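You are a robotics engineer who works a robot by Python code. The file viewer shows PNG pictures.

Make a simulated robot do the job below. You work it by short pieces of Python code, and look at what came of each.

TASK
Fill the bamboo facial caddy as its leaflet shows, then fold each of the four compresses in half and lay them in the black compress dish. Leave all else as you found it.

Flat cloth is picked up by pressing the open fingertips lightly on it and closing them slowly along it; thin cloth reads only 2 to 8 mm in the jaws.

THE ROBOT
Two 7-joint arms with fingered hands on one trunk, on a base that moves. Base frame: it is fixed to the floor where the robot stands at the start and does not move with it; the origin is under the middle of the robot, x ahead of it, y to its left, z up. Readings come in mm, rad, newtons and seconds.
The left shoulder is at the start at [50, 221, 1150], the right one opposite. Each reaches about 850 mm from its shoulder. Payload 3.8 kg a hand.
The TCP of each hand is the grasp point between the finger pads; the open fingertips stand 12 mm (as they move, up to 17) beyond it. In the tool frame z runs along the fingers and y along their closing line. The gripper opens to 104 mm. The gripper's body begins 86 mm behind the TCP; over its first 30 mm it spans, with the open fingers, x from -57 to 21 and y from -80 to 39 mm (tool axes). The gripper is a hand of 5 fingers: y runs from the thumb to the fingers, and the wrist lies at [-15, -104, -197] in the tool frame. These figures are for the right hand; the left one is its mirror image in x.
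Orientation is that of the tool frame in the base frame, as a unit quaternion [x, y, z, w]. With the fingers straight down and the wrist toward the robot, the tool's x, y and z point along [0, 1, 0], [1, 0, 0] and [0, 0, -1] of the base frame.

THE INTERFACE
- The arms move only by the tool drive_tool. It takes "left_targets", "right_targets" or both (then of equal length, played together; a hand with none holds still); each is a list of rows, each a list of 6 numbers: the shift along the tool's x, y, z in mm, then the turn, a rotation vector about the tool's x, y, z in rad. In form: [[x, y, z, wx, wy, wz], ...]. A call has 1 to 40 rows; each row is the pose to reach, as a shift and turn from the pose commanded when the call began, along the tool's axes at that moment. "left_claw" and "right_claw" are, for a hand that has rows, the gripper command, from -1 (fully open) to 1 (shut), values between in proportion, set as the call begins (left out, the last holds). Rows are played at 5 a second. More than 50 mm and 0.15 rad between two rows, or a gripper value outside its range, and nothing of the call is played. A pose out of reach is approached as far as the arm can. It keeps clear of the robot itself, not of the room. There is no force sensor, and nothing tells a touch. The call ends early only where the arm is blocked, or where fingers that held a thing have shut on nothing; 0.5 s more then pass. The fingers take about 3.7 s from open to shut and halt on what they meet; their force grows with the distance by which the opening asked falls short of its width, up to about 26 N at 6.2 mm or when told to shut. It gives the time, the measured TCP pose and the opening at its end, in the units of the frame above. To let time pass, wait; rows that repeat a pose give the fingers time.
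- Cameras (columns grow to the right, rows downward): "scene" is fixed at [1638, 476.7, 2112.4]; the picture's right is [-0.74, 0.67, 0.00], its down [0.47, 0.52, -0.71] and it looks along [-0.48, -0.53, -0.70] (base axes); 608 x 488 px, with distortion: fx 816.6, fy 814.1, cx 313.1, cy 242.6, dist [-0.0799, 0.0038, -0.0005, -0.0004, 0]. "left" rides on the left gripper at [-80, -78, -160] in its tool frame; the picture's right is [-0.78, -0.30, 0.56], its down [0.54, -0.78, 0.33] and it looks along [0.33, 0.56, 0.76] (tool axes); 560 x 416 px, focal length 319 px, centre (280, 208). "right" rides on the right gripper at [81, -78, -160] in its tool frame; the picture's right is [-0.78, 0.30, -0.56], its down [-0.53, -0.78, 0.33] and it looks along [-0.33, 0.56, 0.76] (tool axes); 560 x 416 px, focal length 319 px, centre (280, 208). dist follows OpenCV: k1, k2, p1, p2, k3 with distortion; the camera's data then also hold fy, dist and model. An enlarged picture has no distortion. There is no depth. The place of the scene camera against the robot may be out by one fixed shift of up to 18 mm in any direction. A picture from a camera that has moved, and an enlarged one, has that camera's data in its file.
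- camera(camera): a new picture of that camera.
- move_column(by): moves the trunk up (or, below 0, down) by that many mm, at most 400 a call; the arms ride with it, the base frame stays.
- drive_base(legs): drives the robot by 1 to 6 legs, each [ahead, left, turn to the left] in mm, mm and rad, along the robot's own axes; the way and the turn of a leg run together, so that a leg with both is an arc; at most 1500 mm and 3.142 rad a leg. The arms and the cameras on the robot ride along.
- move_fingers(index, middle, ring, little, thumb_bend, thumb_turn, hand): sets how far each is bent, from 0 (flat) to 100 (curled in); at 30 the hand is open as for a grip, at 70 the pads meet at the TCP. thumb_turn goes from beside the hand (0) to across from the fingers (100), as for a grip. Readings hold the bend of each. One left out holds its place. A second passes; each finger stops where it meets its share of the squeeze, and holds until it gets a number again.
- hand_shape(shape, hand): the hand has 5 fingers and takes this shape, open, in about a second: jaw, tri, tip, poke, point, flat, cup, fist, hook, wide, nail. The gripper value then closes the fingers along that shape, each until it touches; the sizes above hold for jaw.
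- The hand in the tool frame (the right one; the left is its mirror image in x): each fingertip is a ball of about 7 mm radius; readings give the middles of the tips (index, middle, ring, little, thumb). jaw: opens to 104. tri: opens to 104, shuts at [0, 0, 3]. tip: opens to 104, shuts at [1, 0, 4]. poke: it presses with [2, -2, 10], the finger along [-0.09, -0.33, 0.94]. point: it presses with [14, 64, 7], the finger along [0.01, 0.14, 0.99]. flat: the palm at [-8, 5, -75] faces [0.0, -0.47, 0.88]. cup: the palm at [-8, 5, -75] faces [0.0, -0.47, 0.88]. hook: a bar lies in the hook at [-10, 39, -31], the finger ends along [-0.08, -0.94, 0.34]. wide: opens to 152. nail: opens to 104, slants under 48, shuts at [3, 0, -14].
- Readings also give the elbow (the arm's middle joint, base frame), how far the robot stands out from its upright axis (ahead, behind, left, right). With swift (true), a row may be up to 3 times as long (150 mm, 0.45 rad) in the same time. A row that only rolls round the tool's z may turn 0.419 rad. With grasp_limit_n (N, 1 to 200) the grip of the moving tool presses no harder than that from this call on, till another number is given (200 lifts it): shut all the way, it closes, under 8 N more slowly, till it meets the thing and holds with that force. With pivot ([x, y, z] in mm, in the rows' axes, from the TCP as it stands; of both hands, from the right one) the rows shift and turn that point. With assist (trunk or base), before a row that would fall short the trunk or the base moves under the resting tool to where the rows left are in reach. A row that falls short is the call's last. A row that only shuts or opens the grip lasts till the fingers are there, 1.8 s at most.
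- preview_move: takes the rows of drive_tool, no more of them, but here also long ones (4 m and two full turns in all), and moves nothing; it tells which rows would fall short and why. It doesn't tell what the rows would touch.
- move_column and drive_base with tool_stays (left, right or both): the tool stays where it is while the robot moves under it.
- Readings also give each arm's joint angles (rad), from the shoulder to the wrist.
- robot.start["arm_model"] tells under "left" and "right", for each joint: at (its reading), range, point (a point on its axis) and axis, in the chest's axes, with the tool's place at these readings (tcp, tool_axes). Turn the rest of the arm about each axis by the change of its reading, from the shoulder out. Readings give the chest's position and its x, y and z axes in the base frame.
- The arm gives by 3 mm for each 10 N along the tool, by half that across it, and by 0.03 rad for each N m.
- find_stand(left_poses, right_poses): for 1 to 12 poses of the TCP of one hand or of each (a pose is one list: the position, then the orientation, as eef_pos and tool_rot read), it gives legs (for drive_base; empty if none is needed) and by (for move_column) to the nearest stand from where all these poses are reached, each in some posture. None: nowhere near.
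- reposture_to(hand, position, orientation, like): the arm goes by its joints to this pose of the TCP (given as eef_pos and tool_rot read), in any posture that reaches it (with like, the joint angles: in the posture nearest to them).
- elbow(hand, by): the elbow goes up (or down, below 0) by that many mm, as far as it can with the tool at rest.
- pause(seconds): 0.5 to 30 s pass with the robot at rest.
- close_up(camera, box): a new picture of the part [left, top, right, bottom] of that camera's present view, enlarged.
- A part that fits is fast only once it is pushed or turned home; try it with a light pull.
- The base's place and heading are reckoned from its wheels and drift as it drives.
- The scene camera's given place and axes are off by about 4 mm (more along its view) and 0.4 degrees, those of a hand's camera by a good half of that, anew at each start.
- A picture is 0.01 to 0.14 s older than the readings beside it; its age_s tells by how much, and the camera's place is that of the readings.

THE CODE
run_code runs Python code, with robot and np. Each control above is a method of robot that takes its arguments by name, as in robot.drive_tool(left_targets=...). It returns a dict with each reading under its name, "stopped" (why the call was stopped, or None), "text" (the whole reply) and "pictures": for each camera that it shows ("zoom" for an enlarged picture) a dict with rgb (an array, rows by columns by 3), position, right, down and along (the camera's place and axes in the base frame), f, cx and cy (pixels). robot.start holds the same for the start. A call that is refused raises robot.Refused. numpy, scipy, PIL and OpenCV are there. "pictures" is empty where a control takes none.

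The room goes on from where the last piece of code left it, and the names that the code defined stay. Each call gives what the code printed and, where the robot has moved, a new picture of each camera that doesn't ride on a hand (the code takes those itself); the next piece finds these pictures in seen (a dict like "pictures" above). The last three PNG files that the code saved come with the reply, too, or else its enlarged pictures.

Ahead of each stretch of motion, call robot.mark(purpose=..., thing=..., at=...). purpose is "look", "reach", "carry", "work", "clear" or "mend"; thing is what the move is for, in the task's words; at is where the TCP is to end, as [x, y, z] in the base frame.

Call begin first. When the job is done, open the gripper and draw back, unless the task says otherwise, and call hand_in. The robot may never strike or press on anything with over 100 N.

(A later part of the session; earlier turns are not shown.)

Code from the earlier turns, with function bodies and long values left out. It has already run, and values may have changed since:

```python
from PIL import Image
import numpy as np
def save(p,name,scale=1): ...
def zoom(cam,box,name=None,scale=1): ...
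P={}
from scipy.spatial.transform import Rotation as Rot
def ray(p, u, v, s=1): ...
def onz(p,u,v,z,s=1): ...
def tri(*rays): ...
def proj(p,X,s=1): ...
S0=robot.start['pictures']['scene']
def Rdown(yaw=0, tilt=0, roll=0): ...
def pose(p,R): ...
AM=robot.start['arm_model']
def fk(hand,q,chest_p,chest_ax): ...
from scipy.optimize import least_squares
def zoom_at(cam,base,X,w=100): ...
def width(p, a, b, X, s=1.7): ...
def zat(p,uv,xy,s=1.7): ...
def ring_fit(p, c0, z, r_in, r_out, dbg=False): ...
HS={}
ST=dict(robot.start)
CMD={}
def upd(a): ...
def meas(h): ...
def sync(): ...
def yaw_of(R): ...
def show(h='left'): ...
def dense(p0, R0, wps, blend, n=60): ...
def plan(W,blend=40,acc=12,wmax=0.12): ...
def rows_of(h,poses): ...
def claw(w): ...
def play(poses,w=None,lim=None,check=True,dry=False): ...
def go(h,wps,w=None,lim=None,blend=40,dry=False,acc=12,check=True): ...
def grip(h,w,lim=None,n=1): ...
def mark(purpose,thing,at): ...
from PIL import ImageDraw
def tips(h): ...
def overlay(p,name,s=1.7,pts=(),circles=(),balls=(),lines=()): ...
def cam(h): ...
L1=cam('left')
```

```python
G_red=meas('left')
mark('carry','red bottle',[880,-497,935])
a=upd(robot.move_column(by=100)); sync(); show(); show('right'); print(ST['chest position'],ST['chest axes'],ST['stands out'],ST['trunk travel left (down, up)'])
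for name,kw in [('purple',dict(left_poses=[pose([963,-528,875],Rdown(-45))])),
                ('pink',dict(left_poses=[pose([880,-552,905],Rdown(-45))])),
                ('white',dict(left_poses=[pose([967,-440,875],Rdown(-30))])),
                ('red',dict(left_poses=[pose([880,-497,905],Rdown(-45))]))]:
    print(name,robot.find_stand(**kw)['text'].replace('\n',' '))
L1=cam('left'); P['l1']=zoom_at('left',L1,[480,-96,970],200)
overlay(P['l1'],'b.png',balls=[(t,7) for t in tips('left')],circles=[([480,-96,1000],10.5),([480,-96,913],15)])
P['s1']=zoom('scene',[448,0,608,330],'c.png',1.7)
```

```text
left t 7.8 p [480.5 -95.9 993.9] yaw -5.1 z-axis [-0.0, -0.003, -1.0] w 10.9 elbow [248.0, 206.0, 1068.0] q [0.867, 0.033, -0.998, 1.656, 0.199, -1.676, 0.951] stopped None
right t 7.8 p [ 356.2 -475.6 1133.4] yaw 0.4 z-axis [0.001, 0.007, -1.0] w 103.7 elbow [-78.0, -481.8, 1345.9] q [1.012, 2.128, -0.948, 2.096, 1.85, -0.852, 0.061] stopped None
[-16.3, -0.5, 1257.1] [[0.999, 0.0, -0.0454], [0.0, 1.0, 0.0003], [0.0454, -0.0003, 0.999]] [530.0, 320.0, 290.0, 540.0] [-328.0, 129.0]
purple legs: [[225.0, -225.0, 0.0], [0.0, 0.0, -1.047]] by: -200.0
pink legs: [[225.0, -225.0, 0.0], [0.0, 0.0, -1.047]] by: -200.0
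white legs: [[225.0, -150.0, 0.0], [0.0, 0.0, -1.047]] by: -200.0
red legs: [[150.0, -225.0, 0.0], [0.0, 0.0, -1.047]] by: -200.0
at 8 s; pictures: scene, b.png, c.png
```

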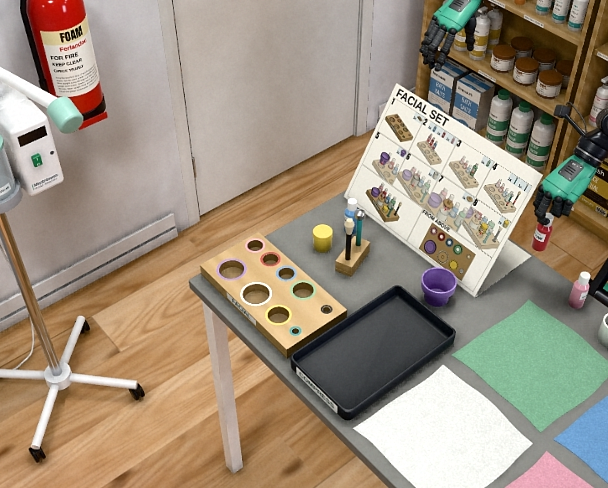

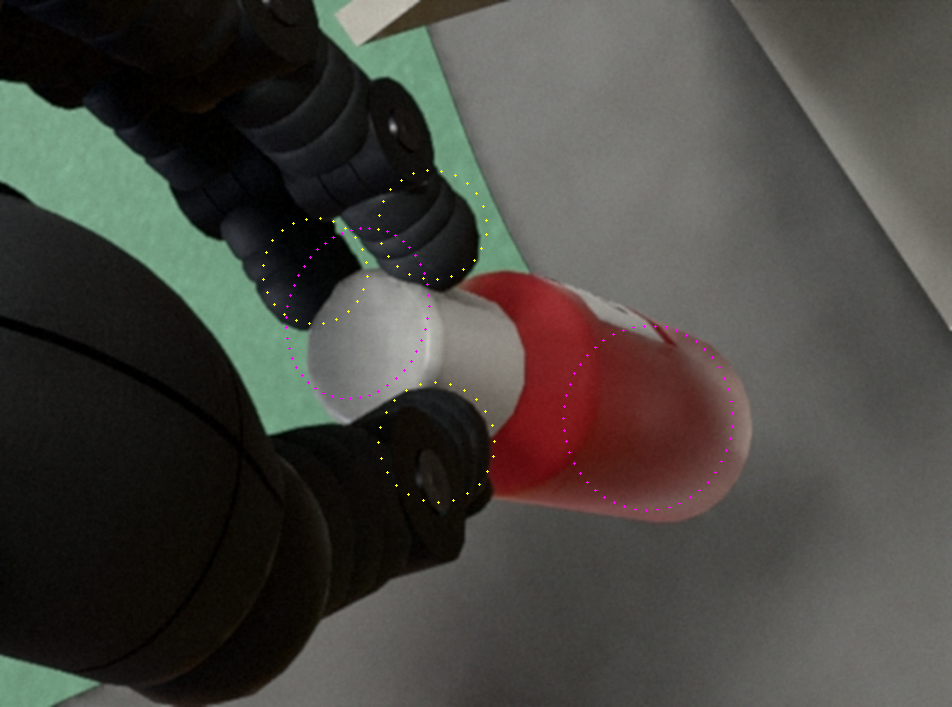

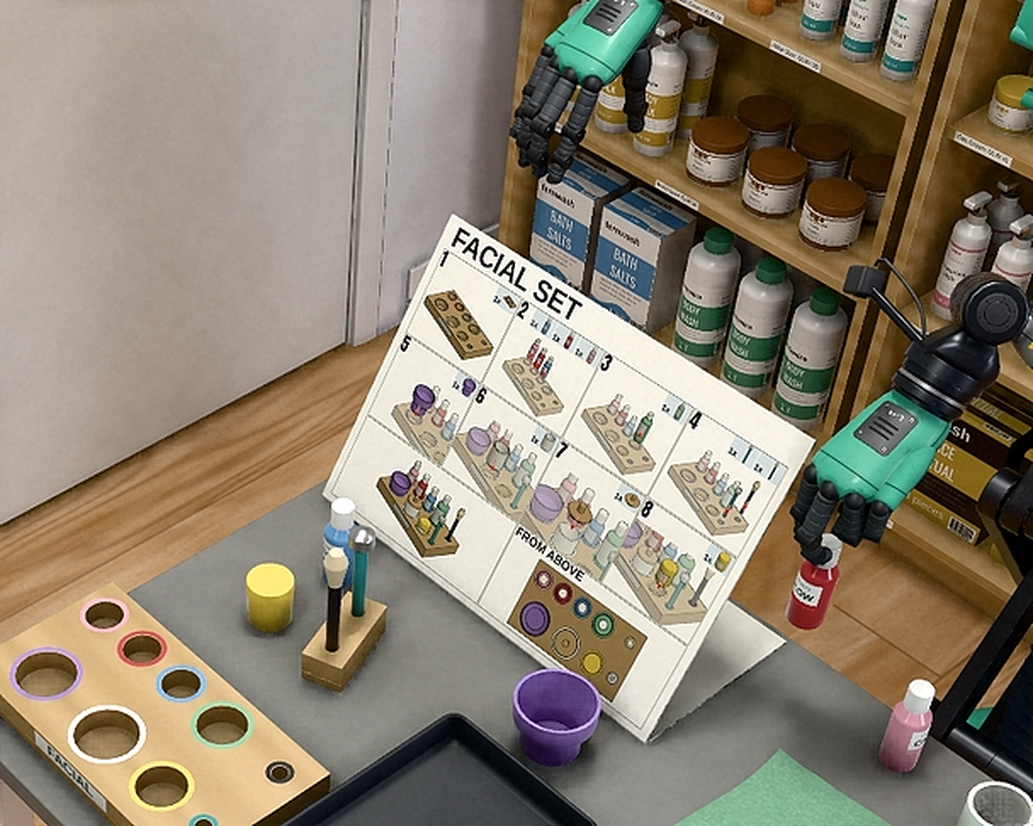

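```python
def chest_at(x,y,hd,cx=None,cz=None,pitch=None):
    # chest pose for a base pose, trunk as now unless given
    bx,by,bh=ST['robot x, y, heading']; Rb=Rot.from_euler('z',bh).as_matrix()
    c=Rb.T@(np.array(ST['chest position'])-[bx,by,0]); A=Rb.T@np.array(ST['chest axes']).T
    if cx is not None: c=np.array([cx,0,cz]); A=Rot.from_euler('y',pitch).as_matrix()
    Rn=Rot.from_euler('z',hd,degrees=True).as_matrix()
    return Rn@c+[x,y,0],(Rn@A).T
def ik(h,p,R,ch,q0,ez=None):
    lo,hi=np.array(AM[h]['range']).T
    def f(q):
        pp,RR,pts,_=fk(h,q,*ch)
        e=[*(pp-p),*(Rot.from_matrix(R.T@RR).as_rotvec()*300),*((q-q0)*0.3)]
        if ez is not None: e.append((pts[3,2]-ez)*0.05)
        return e
    s=least_squares(f,np.clip(q0,lo+.06,hi-.06),bounds=(lo+.05,hi-.05))
    pp,RR,pts,_=fk(h,s.x,*ch)
    return s.x,float(np.linalg.norm(s.fun[:6])),pts
def pik(name,h,p,R,ch,q0,ez=None):
    q,e,pts=ik(h,np.array(p,float),R,ch,np.array(q0),ez)
    print('%-12s err %.1f q %s sh %s el %s wr %s'%(name,e,np.round(q,2).tolist(),pts[1].round(),pts[3].round(),pts[5].round())); return q
q0=np.array(ST['left_joint angles'])
for ez in (1100,1200,1270,1330):
    q=pik('carry %d'%ez,'left',[610,-10,1060],Rdown(-25),chest_at(0,0,0),q0,ez)
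for hd in (-60,-75):
  for ez in (1180,1260):
    print('heading',hd,'ez',ez)
    ch=chest_at(225,-225,hd)
    for n,p,y in [('red hole',[880,-497,905],-45),('pink hole',[878,-552,905],-45),('purple',[962,-530,870],-40),('white',[967,-440,870],-35),('teal',[972,-310,930],-30),('blue',[665,-470,895],-45),('bowl',[675,-197,862],-30),('pot',[748,-475,852],-45)]:
        pik(n,'left',p,Rdown(y),ch,q,ez)
```

```text
carry 1100   err 0.0 q [0.97, -0.06, -0.46, 1.31, 0.32, -1.51, 0.1] sh [  23.  222. 1256.] el [ 270.  192. 1101.] wr [ 522.   48. 1257.]
carry 1200   err 0.0 q [1.38, 0.32, -1.22, 1.31, 0.98, -1.2, 0.51] sh [  23.  222. 1256.] el [ 304.  288. 1200.] wr [ 522.   48. 1257.]
carry 1270   err 0.0 q [1.67, 0.36, -1.65, 1.31, 1.27, -0.98, 0.63] sh [  23.  222. 1256.] el [ 306.  297. 1270.] wr [ 522.   48. 1257.]
carry 1330   err 0.0 q [1.92, 0.29, -2.02, 1.31, 1.56, -0.76, 0.67] sh [  23.  222. 1256.] el [ 301.  281. 1329.] wr [ 522.   48. 1257.]
heading -60 ez 1180
red hole     err 0.0 q [0.98, 1.16, -1.18, 1.46, 0.91, -0.82, 0.75] sh [ 429. -134. 1256.] el [ 712. -110. 1181.] wr [ 817. -413. 1102.]
pink hole    err 0.0 q [1.16, 0.99, -1.35, 1.28, 0.94, -0.82, 0.76] sh [ 429. -134. 1256.] el [ 711. -165. 1181.] wr [ 815. -468. 1102.]
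purple       err 0.0 q [1.25, 0.86, -1.56, 0.82, 1.25, -0.62, 0.52] sh [ 429. -134. 1256.] el [ 703. -206. 1181.] wr [ 892. -451. 1067.]
white        err 0.0 q [1.02, 1.15, -1.3, 1.17, 1.03, -0.67, 0.7] sh [ 429. -134. 1256.] el [ 712. -115. 1181.] wr [ 890. -368. 1067.]
teal         err 0.2 q [2.21, 1.6, -2.52, 1.52, 1.13, -0.67, 0.73] sh [ 429. -134. 1256.] el [ 693.   -6. 1241.] wr [ 889. -245. 1127.]
blue         err 0.0 q [0.91, 1.23, -1.34, 2.16, 0.47, -1.17, 1.43] sh [ 429. -134. 1256.] el [ 709.  -87. 1181.] wr [ 602. -386. 1092.]
bowl         err 8.6 q [1.72, 2.4, -2.52, 2.46, 0.12, -0.77, 1.21] sh [ 429. -134. 1256.] el [ 510.  145. 1211.] wr [ 599. -130. 1053.]
pot          err 0.0 q [0.94, 1.23, -1.41, 1.87, 0.53, -0.91, 1.31] sh [ 429. -134. 1256.] el [ 709.  -90. 1181.] wr [ 685. -391. 1049.]
heading -60 ez 1260
red hole     err 0.0 q [1.77, 1.11, -2.23, 1.46, 1.09, -0.58, 1.0] sh [ 429. -134. 1256.] el [ 722. -139. 1260.] wr [ 817. -413. 1102.]
pink hole    err 0.0 q [1.73, 0.92, -2.24, 1.28, 1.21, -0.56, 0.98] sh [ 429. -134. 1256.] el [ 716. -196. 1260.] wr [ 815. -468. 1102.]
purple       err 0.1 q [1.64, 0.72, -2.52, 0.82, 1.96, -0.35, 0.5] sh [ 429. -134. 1256.] el [ 700. -245. 1238.] wr [ 892. -451. 1067.]
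white        err 0.0 q [1.78, 1.02, -2.51, 1.17, 1.38, -0.36, 0.94] sh [ 429. -134. 1256.] el [ 721. -161. 1260.] wr [ 890. -368. 1067.]
teal         err 0.0 q [1.07, 1.59, -1.41, 1.52, 1.15, -0.65, 0.74] sh [ 429. -134. 1256.] el [ 694.   -8. 1247.] wr [ 889. -245. 1127.]
blue         err 0.0 q [1.79, 1.14, -2.3, 2.16, 0.54, -1.03, 1.72] sh [ 429. -134. 1256.] el [ 722. -129. 1260.] wr [ 602. -386. 1092.]
bowl         err 8.5 q [1.44, 2.18, -2.37, 2.46, -0.02, -0.76, 1.58] sh [ 429. -134. 1256.] el [ 570.  124. 1261.] wr [ 599. -130. 1053.]
pot          err 0.0 q [1.79, 1.1, -2.42, 1.87, 0.55, -0.74, 1.68] sh [ 429. -134. 1256.] el [ 722. -140. 1260.] wr [ 685. -391. 1049.]
heading -75 ez 1180
red hole     err 0.1 q [2.15, 1.64, -2.52, 1.68, 0.93, -0.69, 0.94] sh [ 445. -190. 1256.] el [ 730. -123. 1233.] wr [ 817. -412. 1102.]
pink hole    err 0.0 q [0.26, 1.33, -0.44, 1.54, 0.87, -0.85, 0.82] sh [ 445. -190. 1256.] el [ 728. -160. 1181.] wr [ 815. -468. 1102.]
purple       err 0.0 q [0.63, 1.29, -0.89, 1.17, 1.06, -0.66, 0.66] sh [ 445. -190. 1256.] el [ 729. -188. 1181.] wr [ 892. -451. 1067.]
white        err 0.1 q [2.0, 1.59, -2.52, 1.39, 1.07, -0.5, 0.94] sh [ 445. -190. 1256.] el [ 733. -134. 1238.] wr [ 890. -368. 1067.]
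teal         err 0.0 q [2.07, 2.15, -2.13, 1.65, 1.01, -0.84, 0.51] sh [ 445. -190. 1256.] el [ 665.  -10. 1180.] wr [ 889. -245. 1127.]
blue         err 0.1 q [1.97, 1.66, -2.52, 2.34, 0.4, -1.1, 1.61] sh [ 445. -190. 1256.] el [ 728. -114. 1230.] wr [ 602. -386. 1092.]
bowl         err 11.6 q [1.26, 2.52, -2.45, 2.46, -0.35, -0.6, 1.87] sh [ 445. -190. 1256.] el [ 569.   70. 1312.] wr [ 600. -127. 1050.]
pot          err 0.1 q [1.91, 1.63, -2.52, 2.05, 0.43, -0.83, 1.55] sh [ 445. -190. 1256.] el [ 730. -121. 1233.] wr [ 685. -391. 1049.]
heading -75 ez 1260
red hole     err 0.0 q [0.62, 1.62, -1.05, 1.68, 0.95, -0.63, 1.02] sh [ 445. -190. 1256.] el [ 733. -132. 1254.] wr [ 817. -413. 1102.]
pink hole    err 0.0 q [1.98, 1.39, -2.44, 1.54, 1.01, -0.62, 1.08] sh [ 445. -190. 1256.] el [ 739. -188. 1260.] wr [ 815. -468. 1102.]
purple       err 0.0 q [1.82, 1.24, -2.52, 1.17, 1.38, -0.38, 0.88] sh [ 445. -190. 1256.] el [ 736. -230. 1255.] wr [ 892. -451. 1067.]
white        err 0.0 q [1.11, 1.58, -1.65, 1.39, 1.08, -0.49, 0.95] sh [ 445. -190. 1256.] el [ 734. -136. 1241.] wr [ 890. -368. 1067.]
teal         err 0.0 q [1.49, 2.01, -1.87, 1.65, 1.16, -0.59, 0.7] sh [ 445. -190. 1256.] el [ 686.  -22. 1260.] wr [ 889. -245. 1127.]
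blue         err 0.0 q [0.46, 1.63, -1.04, 2.34, 0.41, -1.07, 1.71] sh [ 445. -190. 1256.] el [ 733. -130. 1254.] wr [ 602. -386. 1092.]
bowl         err 11.6 q [1.26, 2.52, -2.45, 2.46, -0.35, -0.6, 1.88] sh [ 445. -190. 1256.] el [ 569.   70. 1313.] wr [ 600. -127. 1051.]
pot          err 0.0 q [-0.04, 1.63, -0.62, 2.05, 0.41, -0.79, 1.67] sh [ 445. -190. 1256.] el [ 734. -137. 1254.] wr [ 685. -391. 1049.]
at 8 s; pictures: none, as the robot has not moved
```

```python
def leg_to(x,y,hd,frm=None):
    bx,by,bh=frm if frm is not None else ST['robot x, y, heading']
    th=np.radians(hd)-bh; d=Rot.from_euler('z',-bh).apply([x-bx,y-by,0])[:2]
    V=np.eye(2) if abs(th)<1e-6 else np.array([[np.sin(th),-(1-np.cos(th))],[1-np.cos(th),np.sin(th)]])/th
    return [float(v) for v in np.linalg.solve(V,d)]+[float(th)]
a=upd(robot.elbow(hand='left',by=185)); show()
go('left',[([500,-60,1040],Rdown(-12),35),([605,-20,1065],Rdown(-25),40)]); show()
print(leg_to(100,-225,-22))
```

```text
left t 9.5 p [480.1 -95.8 994.9] yaw -5.1 z-axis [0.003, -0.0, -1.0] w 11.4 elbow [314.9, 248.1, 1245.8] q [1.606, 0.19, -1.733, 1.66, 0.888, -1.328, 1.52] stopped None
left t 11.6 p [ 604.9  -19.5 1067.1] yaw -24.9 z-axis [0.003, 0.002, -1.0] w 11.7 elbow [307.1, 292.8, 1265.1] q [1.653, 0.349, -1.597, 1.325, 1.23, -1.025, 0.649] stopped None
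[140.9087037905645, -201.858752516944, -0.3849724354387525]
at 12 s; pictures: scene
```

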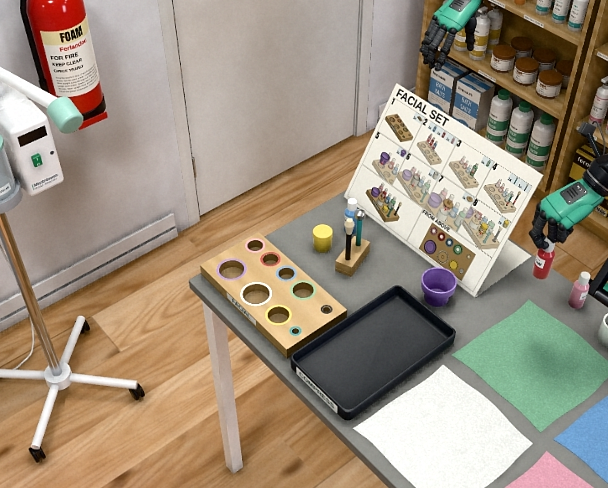

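```python
def drive(legs,**kw):
    a=upd(robot.drive_base(legs=legs,**kw)); sync(); print('base',ST['robot x, y, heading'],'stands',ST['stands out'],'chest',ST['chest position'],'stopped',a['stopped']); return a
drive([leg_to(100,-225,-22)],tool_stays='left'); show(); show('right')
P['s1']=zoom('scene',[408,0,608,330],'a.png',1.7)
R1=cam('right'); save(R1,'b.png',1.5); L1=cam('left'); save(L1,'c.png',1.5)
```

```text
base [99.0, -222.9, -0.366] stands [440.0, 370.0, 580.0, 540.0] chest [82.2, -221.8, 1256.6] stopped None
left t 17.6 p [ 598.7  -13.4 1067. ] yaw -23.8 z-axis [0.004, 0.005, -1.0] w 11.8 elbow [259.9, 256.9, 1249.9] q [1.705, 1.826, -1.618, 2.264, 1.304, -1.023, 0.459] stopped None
right t 17.6 p [ 261.1 -798.7 1134.2] yaw -20.5 z-axis [0.004, 0.005, -1.0] w 103.7 elbow [-145.9, -649.9, 1345.1] q [1.014, 2.129, -0.946, 2.096, 1.852, -0.853, 0.061] stopped None
at 18 s; pictures: scene, a.png, b.png, c.png
```

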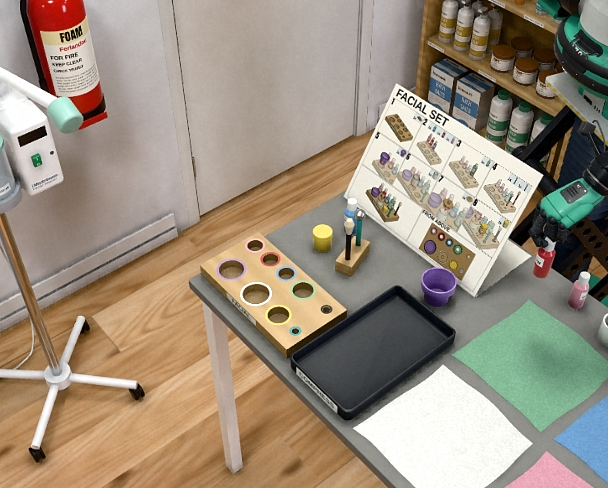

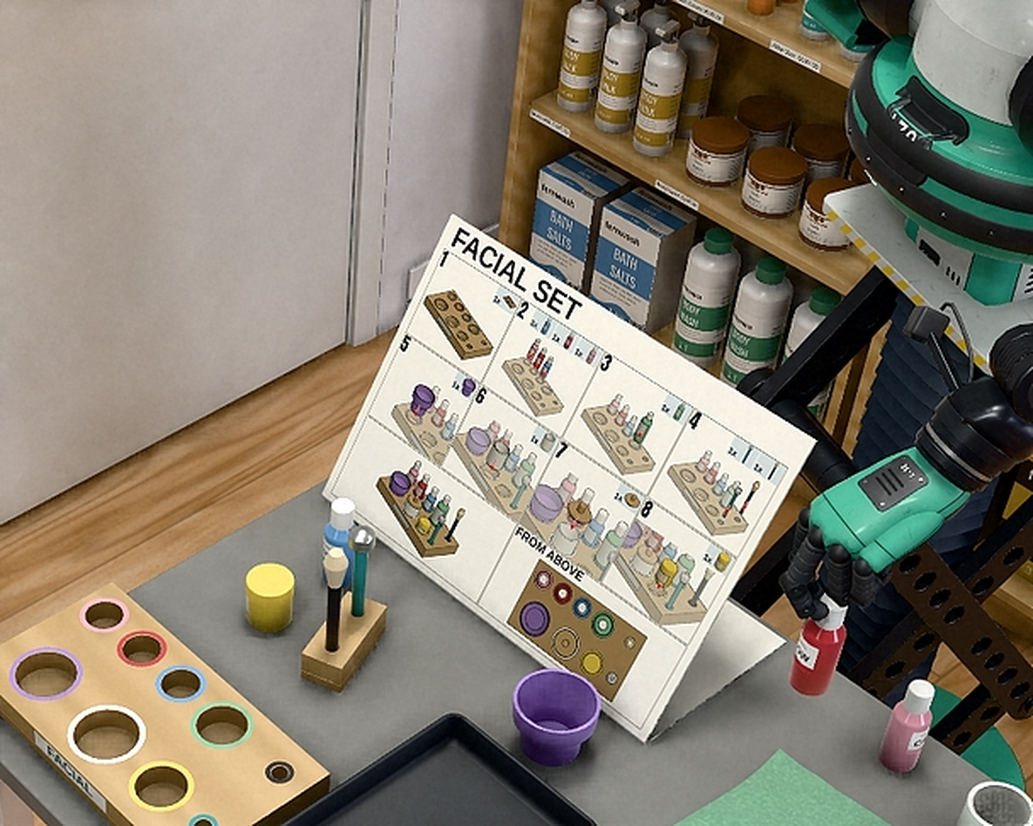

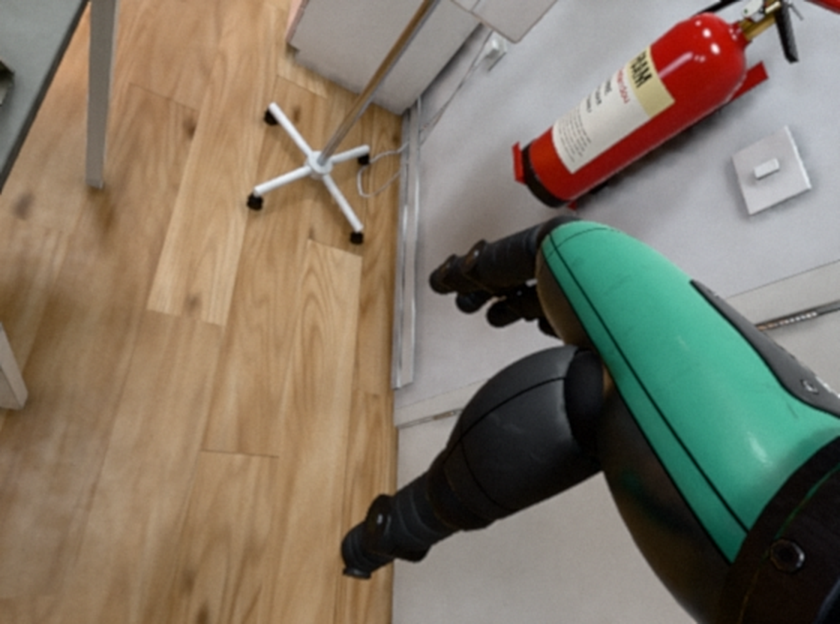

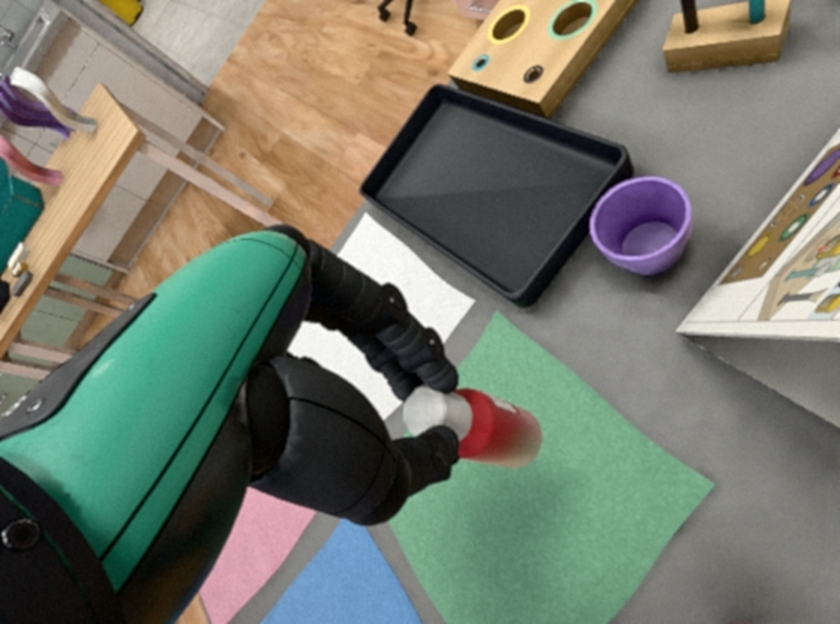

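```python
def torob(X):
    bx,by,bh=ST['robot x, y, heading']; return Rot.from_euler('z',-bh).apply(np.array(X)-[bx,by,0])
for n,uv in [('plat corner',(826,198)),('plat edge',(985,365)),('knee',(748,388)),('tube',(830,470)),('ring',(850,120)),('side scissor',(920,560)),('side scissor2',(1020,720)),('base',(990,750))]:
    print(n,[torob(onz(P['s1'],*uv,z,1.7)).round().tolist() for z in (300,500,600,700,800,900,1000,1100)])
P['s2']=zoom('scene',[520,40,608,200],'a.png',1.7)
P['s3']=zoom('scene',[520,180,608,330],'b.png',1.7)
```

```text
plat corner [[-689.0, -1053.0, 300.0], [-482.0, -804.0, 500.0], [-379.0, -679.0, 600.0], [-275.0, -555.0, 700.0], [-172.0, -430.0, 800.0], [-68.0, -306.0, 900.0], [35.0, -181.0, 1000.0], [139.0, -57.0, 1100.0]]
plat edge [[-665.0, -592.0, 300.0], [-460.0, -394.0, 500.0], [-358.0, -295.0, 600.0], [-256.0, -196.0, 700.0], [-154.0, -96.0, 800.0], [-52.0, 3.0, 900.0], [50.0, 102.0, 1000.0], [153.0, 201.0, 1100.0]]
knee [[-312.0, -670.0, 300.0], [-147.0, -463.0, 500.0], [-64.0, -360.0, 600.0], [18.0, -256.0, 700.0], [101.0, -153.0, 800.0], [184.0, -50.0, 900.0], [267.0, 54.0, 1000.0], [349.0, 157.0, 1100.0]]
tube [[-323.0, -472.0, 300.0], [-156.0, -287.0, 500.0], [-73.0, -194.0, 600.0], [10.0, -102.0, 700.0], [94.0, -9.0, 800.0], [177.0, 83.0, 900.0], [260.0, 176.0, 1000.0], [343.0, 268.0, 1100.0]]
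ring [[-859.0, -1243.0, 300.0], [-633.0, -973.0, 500.0], [-520.0, -838.0, 600.0], [-407.0, -703.0, 700.0], [-295.0, -568.0, 800.0], [-182.0, -433.0, 900.0], [-69.0, -298.0, 1000.0], [44.0, -163.0, 1100.0]]
side scissor [[-333.0, -273.0, 300.0], [-165.0, -110.0, 500.0], [-82.0, -29.0, 600.0], [2.0, 53.0, 700.0], [86.0, 134.0, 800.0], [170.0, 216.0, 900.0], [254.0, 297.0, 1000.0], [338.0, 379.0, 1100.0]]
side scissor2 [[-281.0, 11.0, 300.0], [-119.0, 143.0, 500.0], [-38.0, 208.0, 600.0], [43.0, 274.0, 700.0], [124.0, 340.0, 800.0], [205.0, 406.0, 900.0], [286.0, 472.0, 1000.0], [367.0, 538.0, 1100.0]]
base [[-218.0, 38.0, 300.0], [-63.0, 167.0, 500.0], [15.0, 231.0, 600.0], [92.0, 296.0, 700.0], [170.0, 360.0, 800.0], [247.0, 424.0, 900.0], [325.0, 489.0, 1000.0], [402.0, 553.0, 1100.0]]
at 18 s; pictures: a.png, b.png
```

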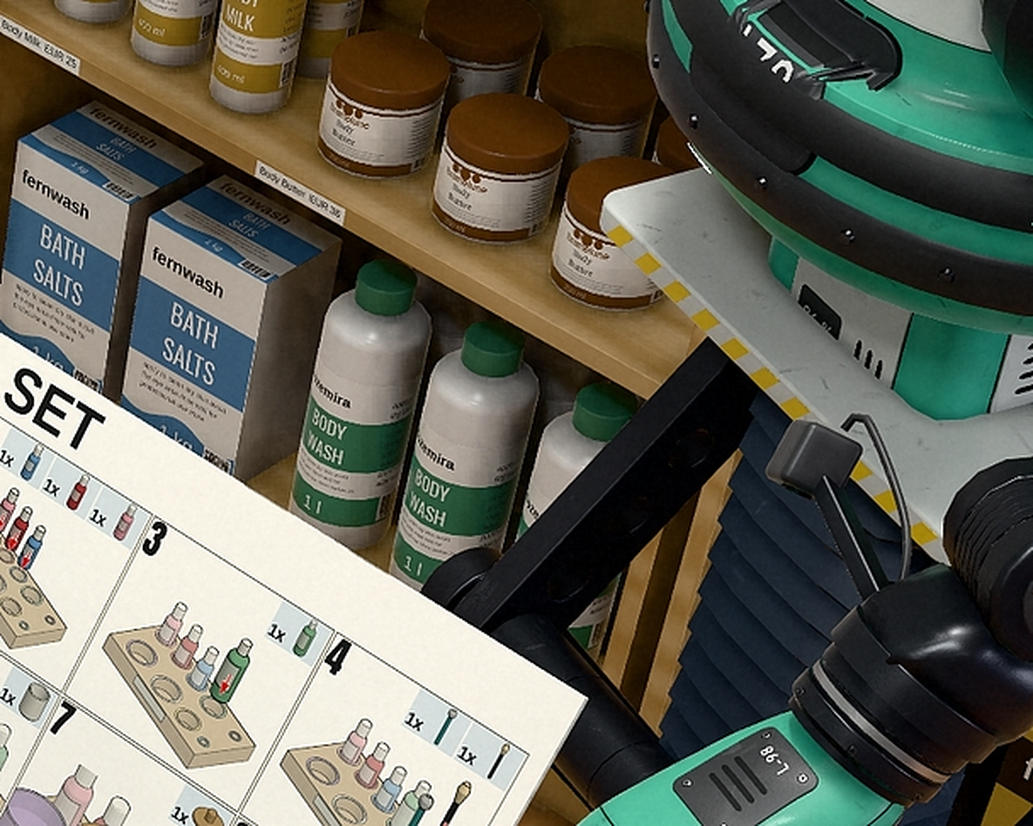

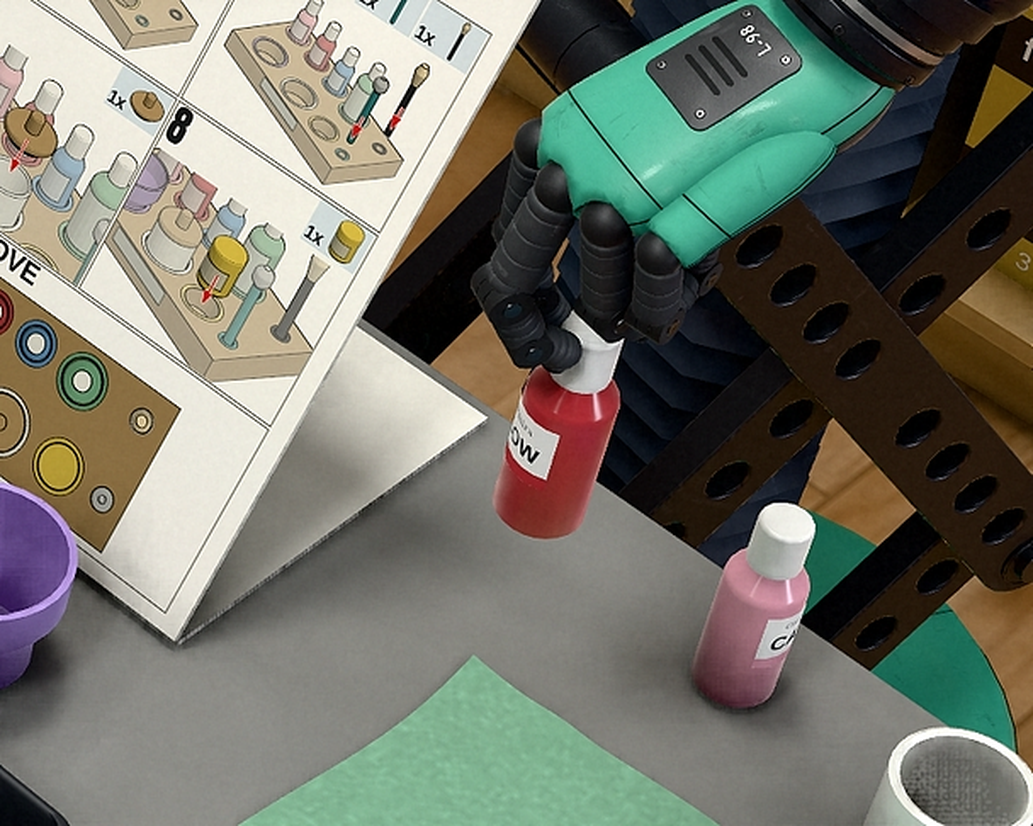

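```python
def rray(p,uv,base,s=1.7):
    o,d=ray(p,*uv,s); Rz=Rot.from_euler('z',-base[2]); return Rz.apply(o-[base[0],base[1],0]),Rz.apply(d)
b1=ST['robot x, y, heading']
print('knee',tri(rray(P['s1'],(998,492),[0,0,0]),rray(P['s2'],(462,590),b1)))
for n,k,uv in [('X centre','s3',(880,385)),('rear end','s3',(1020,560)),('upper','s3',(1030,180)),('front low','s3',(660,530)),('front up','s3',(740,215))]:
    o,d=rray(P[k],uv,b1)
    print(n,[(o+d*(y-o[1])/d[1]).round().tolist() for y in (110,130,150)])
for name,kw in [('a',dict(left_poses=[pose([1000,-400,1150],Rdown(-30))])),('b',dict(left_poses=[pose([1050,-300,1200],Rdown(-20))])),('c',dict(left_poses=[pose([1000,-500,1100],Rdown(-30))])),('d',dict(left_poses=[pose([1080,-200,1100],Rdown(0))])),('e',dict(left_poses=[pose([1000,-580,1050],Rdown(-40))]))]:
    print(name,robot.find_stand(**kw)['text'].replace('\n',' '))
```

```text
knee (array([ 115.5, -122.8,  825.1]), [0.9, 0.9])
X centre [[-28.0, 110.0, 645.0], [-5.0, 130.0, 672.0], [17.0, 150.0, 699.0]]
rear end [[-163.0, 110.0, 472.0], [-138.0, 130.0, 502.0], [-113.0, 150.0, 532.0]]
upper [[-74.0, 110.0, 759.0], [-51.0, 130.0, 784.0], [-28.0, 150.0, 809.0]]
front low [[78.0, 110.0, 587.0], [98.0, 130.0, 615.0], [118.0, 150.0, 643.0]]
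front up [[89.0, 110.0, 793.0], [109.0, 130.0, 817.0], [129.0, 150.0, 841.0]]
a legs: [[600.0, -450.0, 0.0]] by: 0.0
b legs: [[750.0, -375.0, 0.0]] by: 0.0
c legs: [[525.0, -525.0, 0.0]] by: 0.0
d legs: [[750.0, -375.0, 0.0]] by: 0.0
e legs: [[525.0, -525.0, 0.0]] by: 0.0
at 18 s; pictures: scene
```

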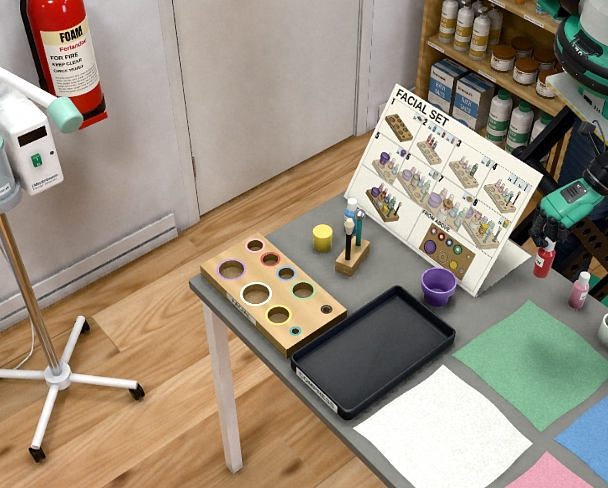

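```python
PS=(212,-220,-66)
drive([leg_to(*PS)]); show()
L1=cam('left'); save(L1,'a.png',1.5)
overlay(L1,'a.png',s=1.7,circles=[(HS[k]['c'],HS[k]['do']/2) for k in HS])
```

```text
base [181.5, -214.3, -0.91] stands [440.0, 340.0, 580.0, 540.0] chest [169.9, -202.3, 1256.5] stopped stopped in leg 1: the robot was blocked (the scanner: something stands in the base's way); the commanded pose is now the measured one
left t 23.9 p [ 719.7 -293.8 1066.8] yaw -55.3 z-axis [0.006, 0.002, -1.0] w 11.0 elbow [572.0, 114.0, 1250.0] q [1.705, 1.824, -1.618, 2.264, 1.304, -1.023, 0.459] stopped stopped in leg 1: the robot was blocked (the scanner: something stands in the base's way); the commanded pose is now the measured one
at 24 s; pictures: scene, a.png
```

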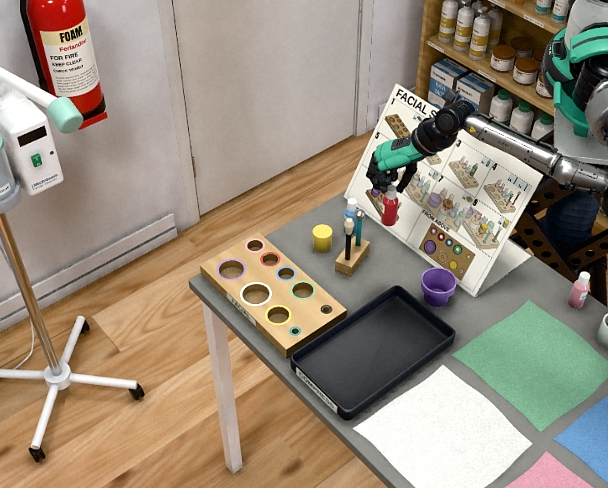

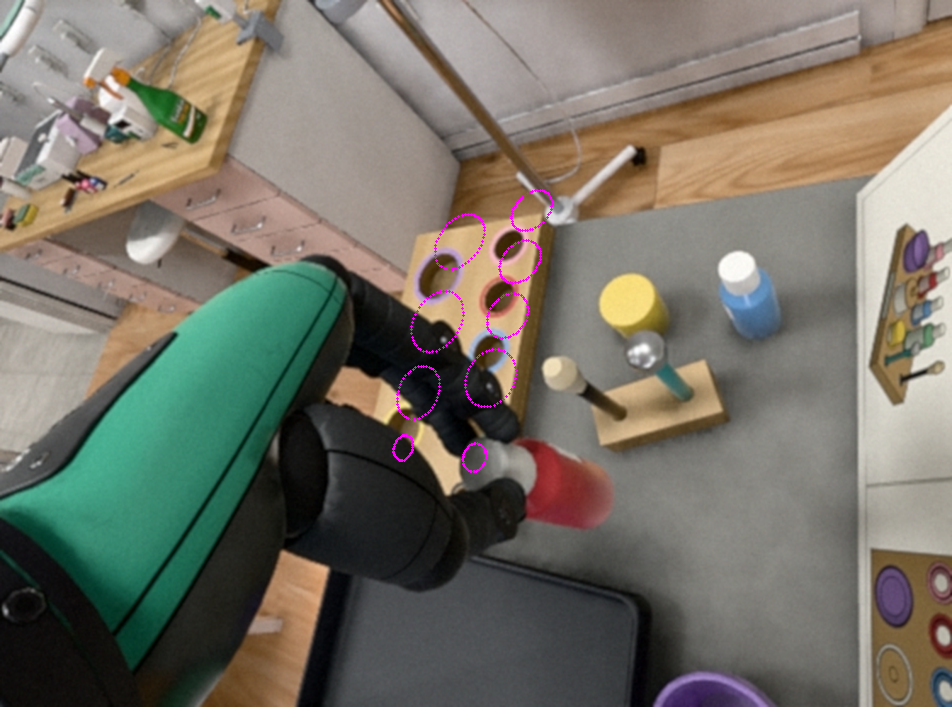

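```python
def xf(v):
    # v = (dx,dy,dz,yaw,rx,ry) about pivot PIV: robot-reckoned -> scene frame
    return Rot.from_rotvec([v[4],v[5],v[3]]).as_matrix(),np.array(v[:3])
class TF:
    def __init__(s,R=np.eye(3),t=np.zeros(3)): s.R=np.array(R);s.t=np.array(t,float)
    def __call__(s,X): return np.array(X,float)@s.R.T+s.t
    def inv(s): return TF(s.R.T,-s.R.T@s.t)
    def cam(s,p):
        q=dict(p); q['position']=s(p['position'])
        for k in('right','down','along'): q[k]=s.R@np.array(p[k])
        return q
    def yaw(s): return float(np.degrees(np.arctan2(s.R[1,0],s.R[0,0])))
    def delta(s,v,piv):
        R,t=xf(v); return TF(R@s.R,R@(s.t-piv)+piv+t)
def pnp(p,obs,T0,s=1.7,sig=1.0):
    X=np.array([o[0] for o in obs],float);uv=np.array([o[1] for o in obs],float); piv=T0(p['position'])
    def f(v):
        return np.r_[((proj(T0.delta(v,piv).cam(p),X,s)-uv)/s/sig).ravel(),v[2]/8,v[4]/0.008,v[5]/0.008,v[0]/100,v[1]/100,v[3]/0.2]
    r_=least_squares(f,np.zeros(6),x_scale=[1,1,1,.003,.003,.003])
    print('pnp res px',np.round(r_.fun[:2*len(obs)]*sig,1).tolist(),'d',r_.x[:3],np.degrees(r_.x[3:]).round(2).tolist())
    return T0.delta(r_.x,piv)
T=pnp(L1,[(HS['pink']['c'],(509,245)),(HS['red']['c'],(498,298)),(HS['blue']['c'],(489,350)),(HS['purple']['c'],(438,274)),([747.8,-478.4,858.4],(631,300)),([664.3,-472.4,901],(737,267)),([754.5,-389.5,957.6],(555,372)),([707,-406,940],(647,348)),([846.6,-583.8,843],(546,213)),([1004.7,-588.4,843],(418,236))],TF())
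def truebase():
    b=ST['robot x, y, heading']; c=T([b[0],b[1],813]); return [round(c[0],1),round(c[1],1),round(np.degrees(b[2])+T.yaw(),1)]
print('true base',truebase(),'tcp',T(ST['left_eef_pos']),T.yaw())
overlay(T.cam(L1),'a.png',s=1.7,circles=[(HS[k]['c'],HS[k]['do']/2) for k in HS])
P['s1']=zoom('scene',[340,20,608,330]); overlay(P['s1'],'b.png',balls=[(T(t),7) for t in tips('left')])
R1=cam('right'); save(R1,'c.png',1.5)
```

```text
pnp res px [0.8, -0.2, 1.4, -0.8, 0.5, 1.0, 0.6, 1.0, -0.0, -0.8, 1.8, -0.1, -1.0, -1.4, -1.4, 1.1, -2.0, 0.5, -0.2, 0.2] d [  1.  -23.7   6.6] [-2.67, 0.31, 0.97]
true base [np.float64(178.9), np.float64(-215.8), np.float64(-54.8)] tcp [ 717.  -321.8 1071.5] -2.6668527019293804
at 24 s; pictures: a.png, b.png, c.png
```

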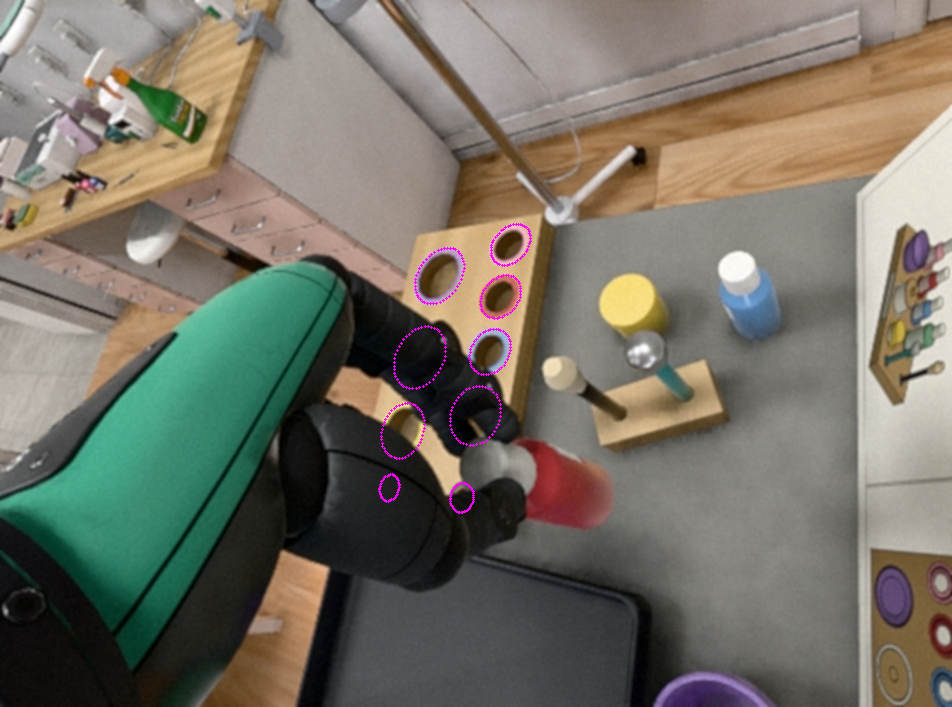

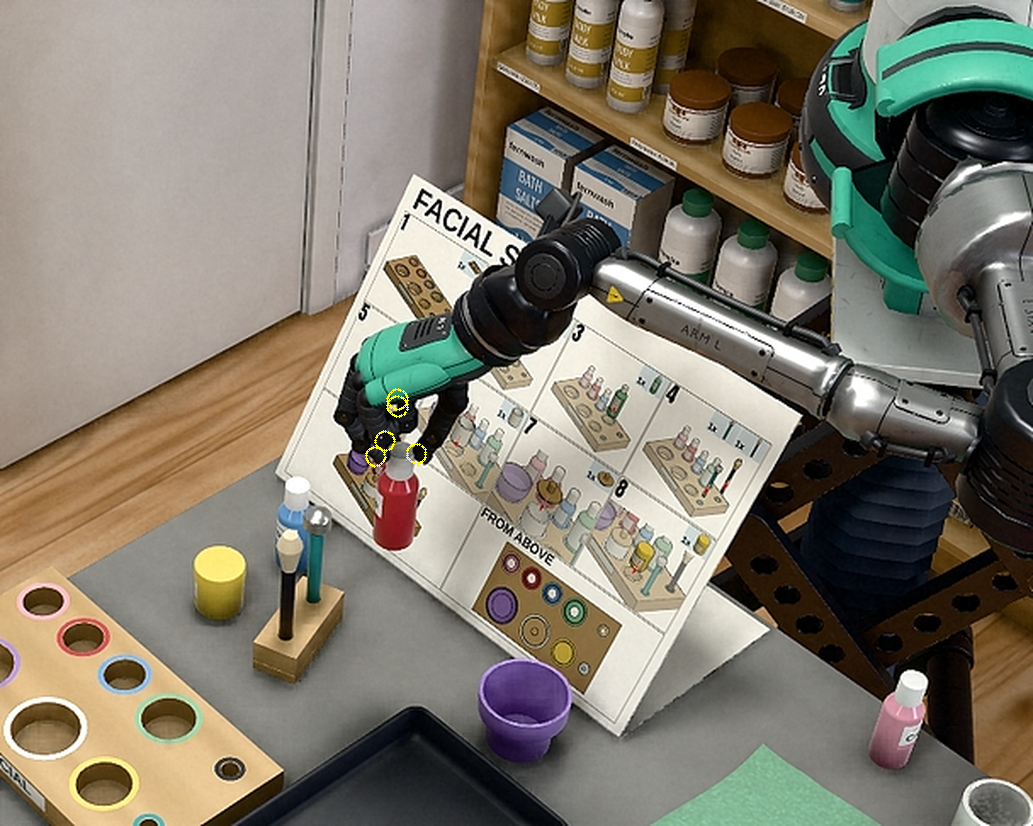

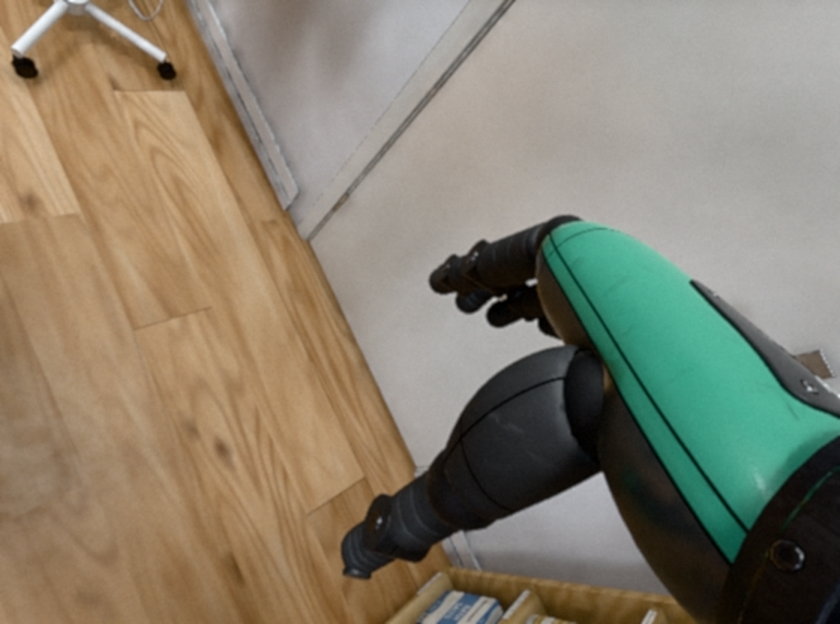

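```python
def flat(T_,at,dz=0.0):
    # 4-dof version of T_, exact in xy at the robot-frame point 'at'
    Rz=Rot.from_euler('z',T_.yaw(),degrees=True).as_matrix(); t=T_(at)-Rz@np.array(at); t[2]=dz
    return TF(Rz,t)
T=flat(T,[850,-450,850]); print(truebase())
def W(p,yaw,v=40,tilt=0,roll=0):
    Ti=T.inv(); return (Ti(p),Ti.R@Rdown(yaw,tilt,roll),v)
def here(h='left'):
    p,R=CMD[h]; return T(p),T.R@R
c=HS['red']['c']
mark('carry','red bottle',T.inv()([c[0],c[1],905]))
go('left',[W([c[0]-10,c[1]+8,1055],-46),W([c[0]+2,c[1]-2,941],-45,25)],blend=70); show()
L1=cam('left'); overlay(T.cam(L1),'a.png',s=1.7,circles=[(HS[k]['c'],HS[k]['do']/2) for k in HS])
P['lz']=zoom_at('left',T.cam(L1),c+[0,0,30],200); overlay(T.cam(P['lz']),'b.png',circles=[(HS[k]['c'],HS[k]['do']/2) for k in HS])
P['sz']=zoom_at('scene',S0,c+[0,0,40],102); overlay(P['sz'],'c.png',circles=[(HS[k]['c'],HS[k]['do']/2) for k in HS])
```

```text
[np.float64(179.4), np.float64(-216.1), np.float64(-54.8)]
left t 27.3 p [ 896.5 -468.6  940.7] yaw -42.4 z-axis [-0.002, -0.001, -1.0] w 11.5 elbow [661.0, -115.9, 1222.1] q [1.468, 0.946, -1.696, 1.134, 1.267, -0.723, 0.546] stopped None
at 27 s; pictures: scene, a.png, b.png, c.png
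```

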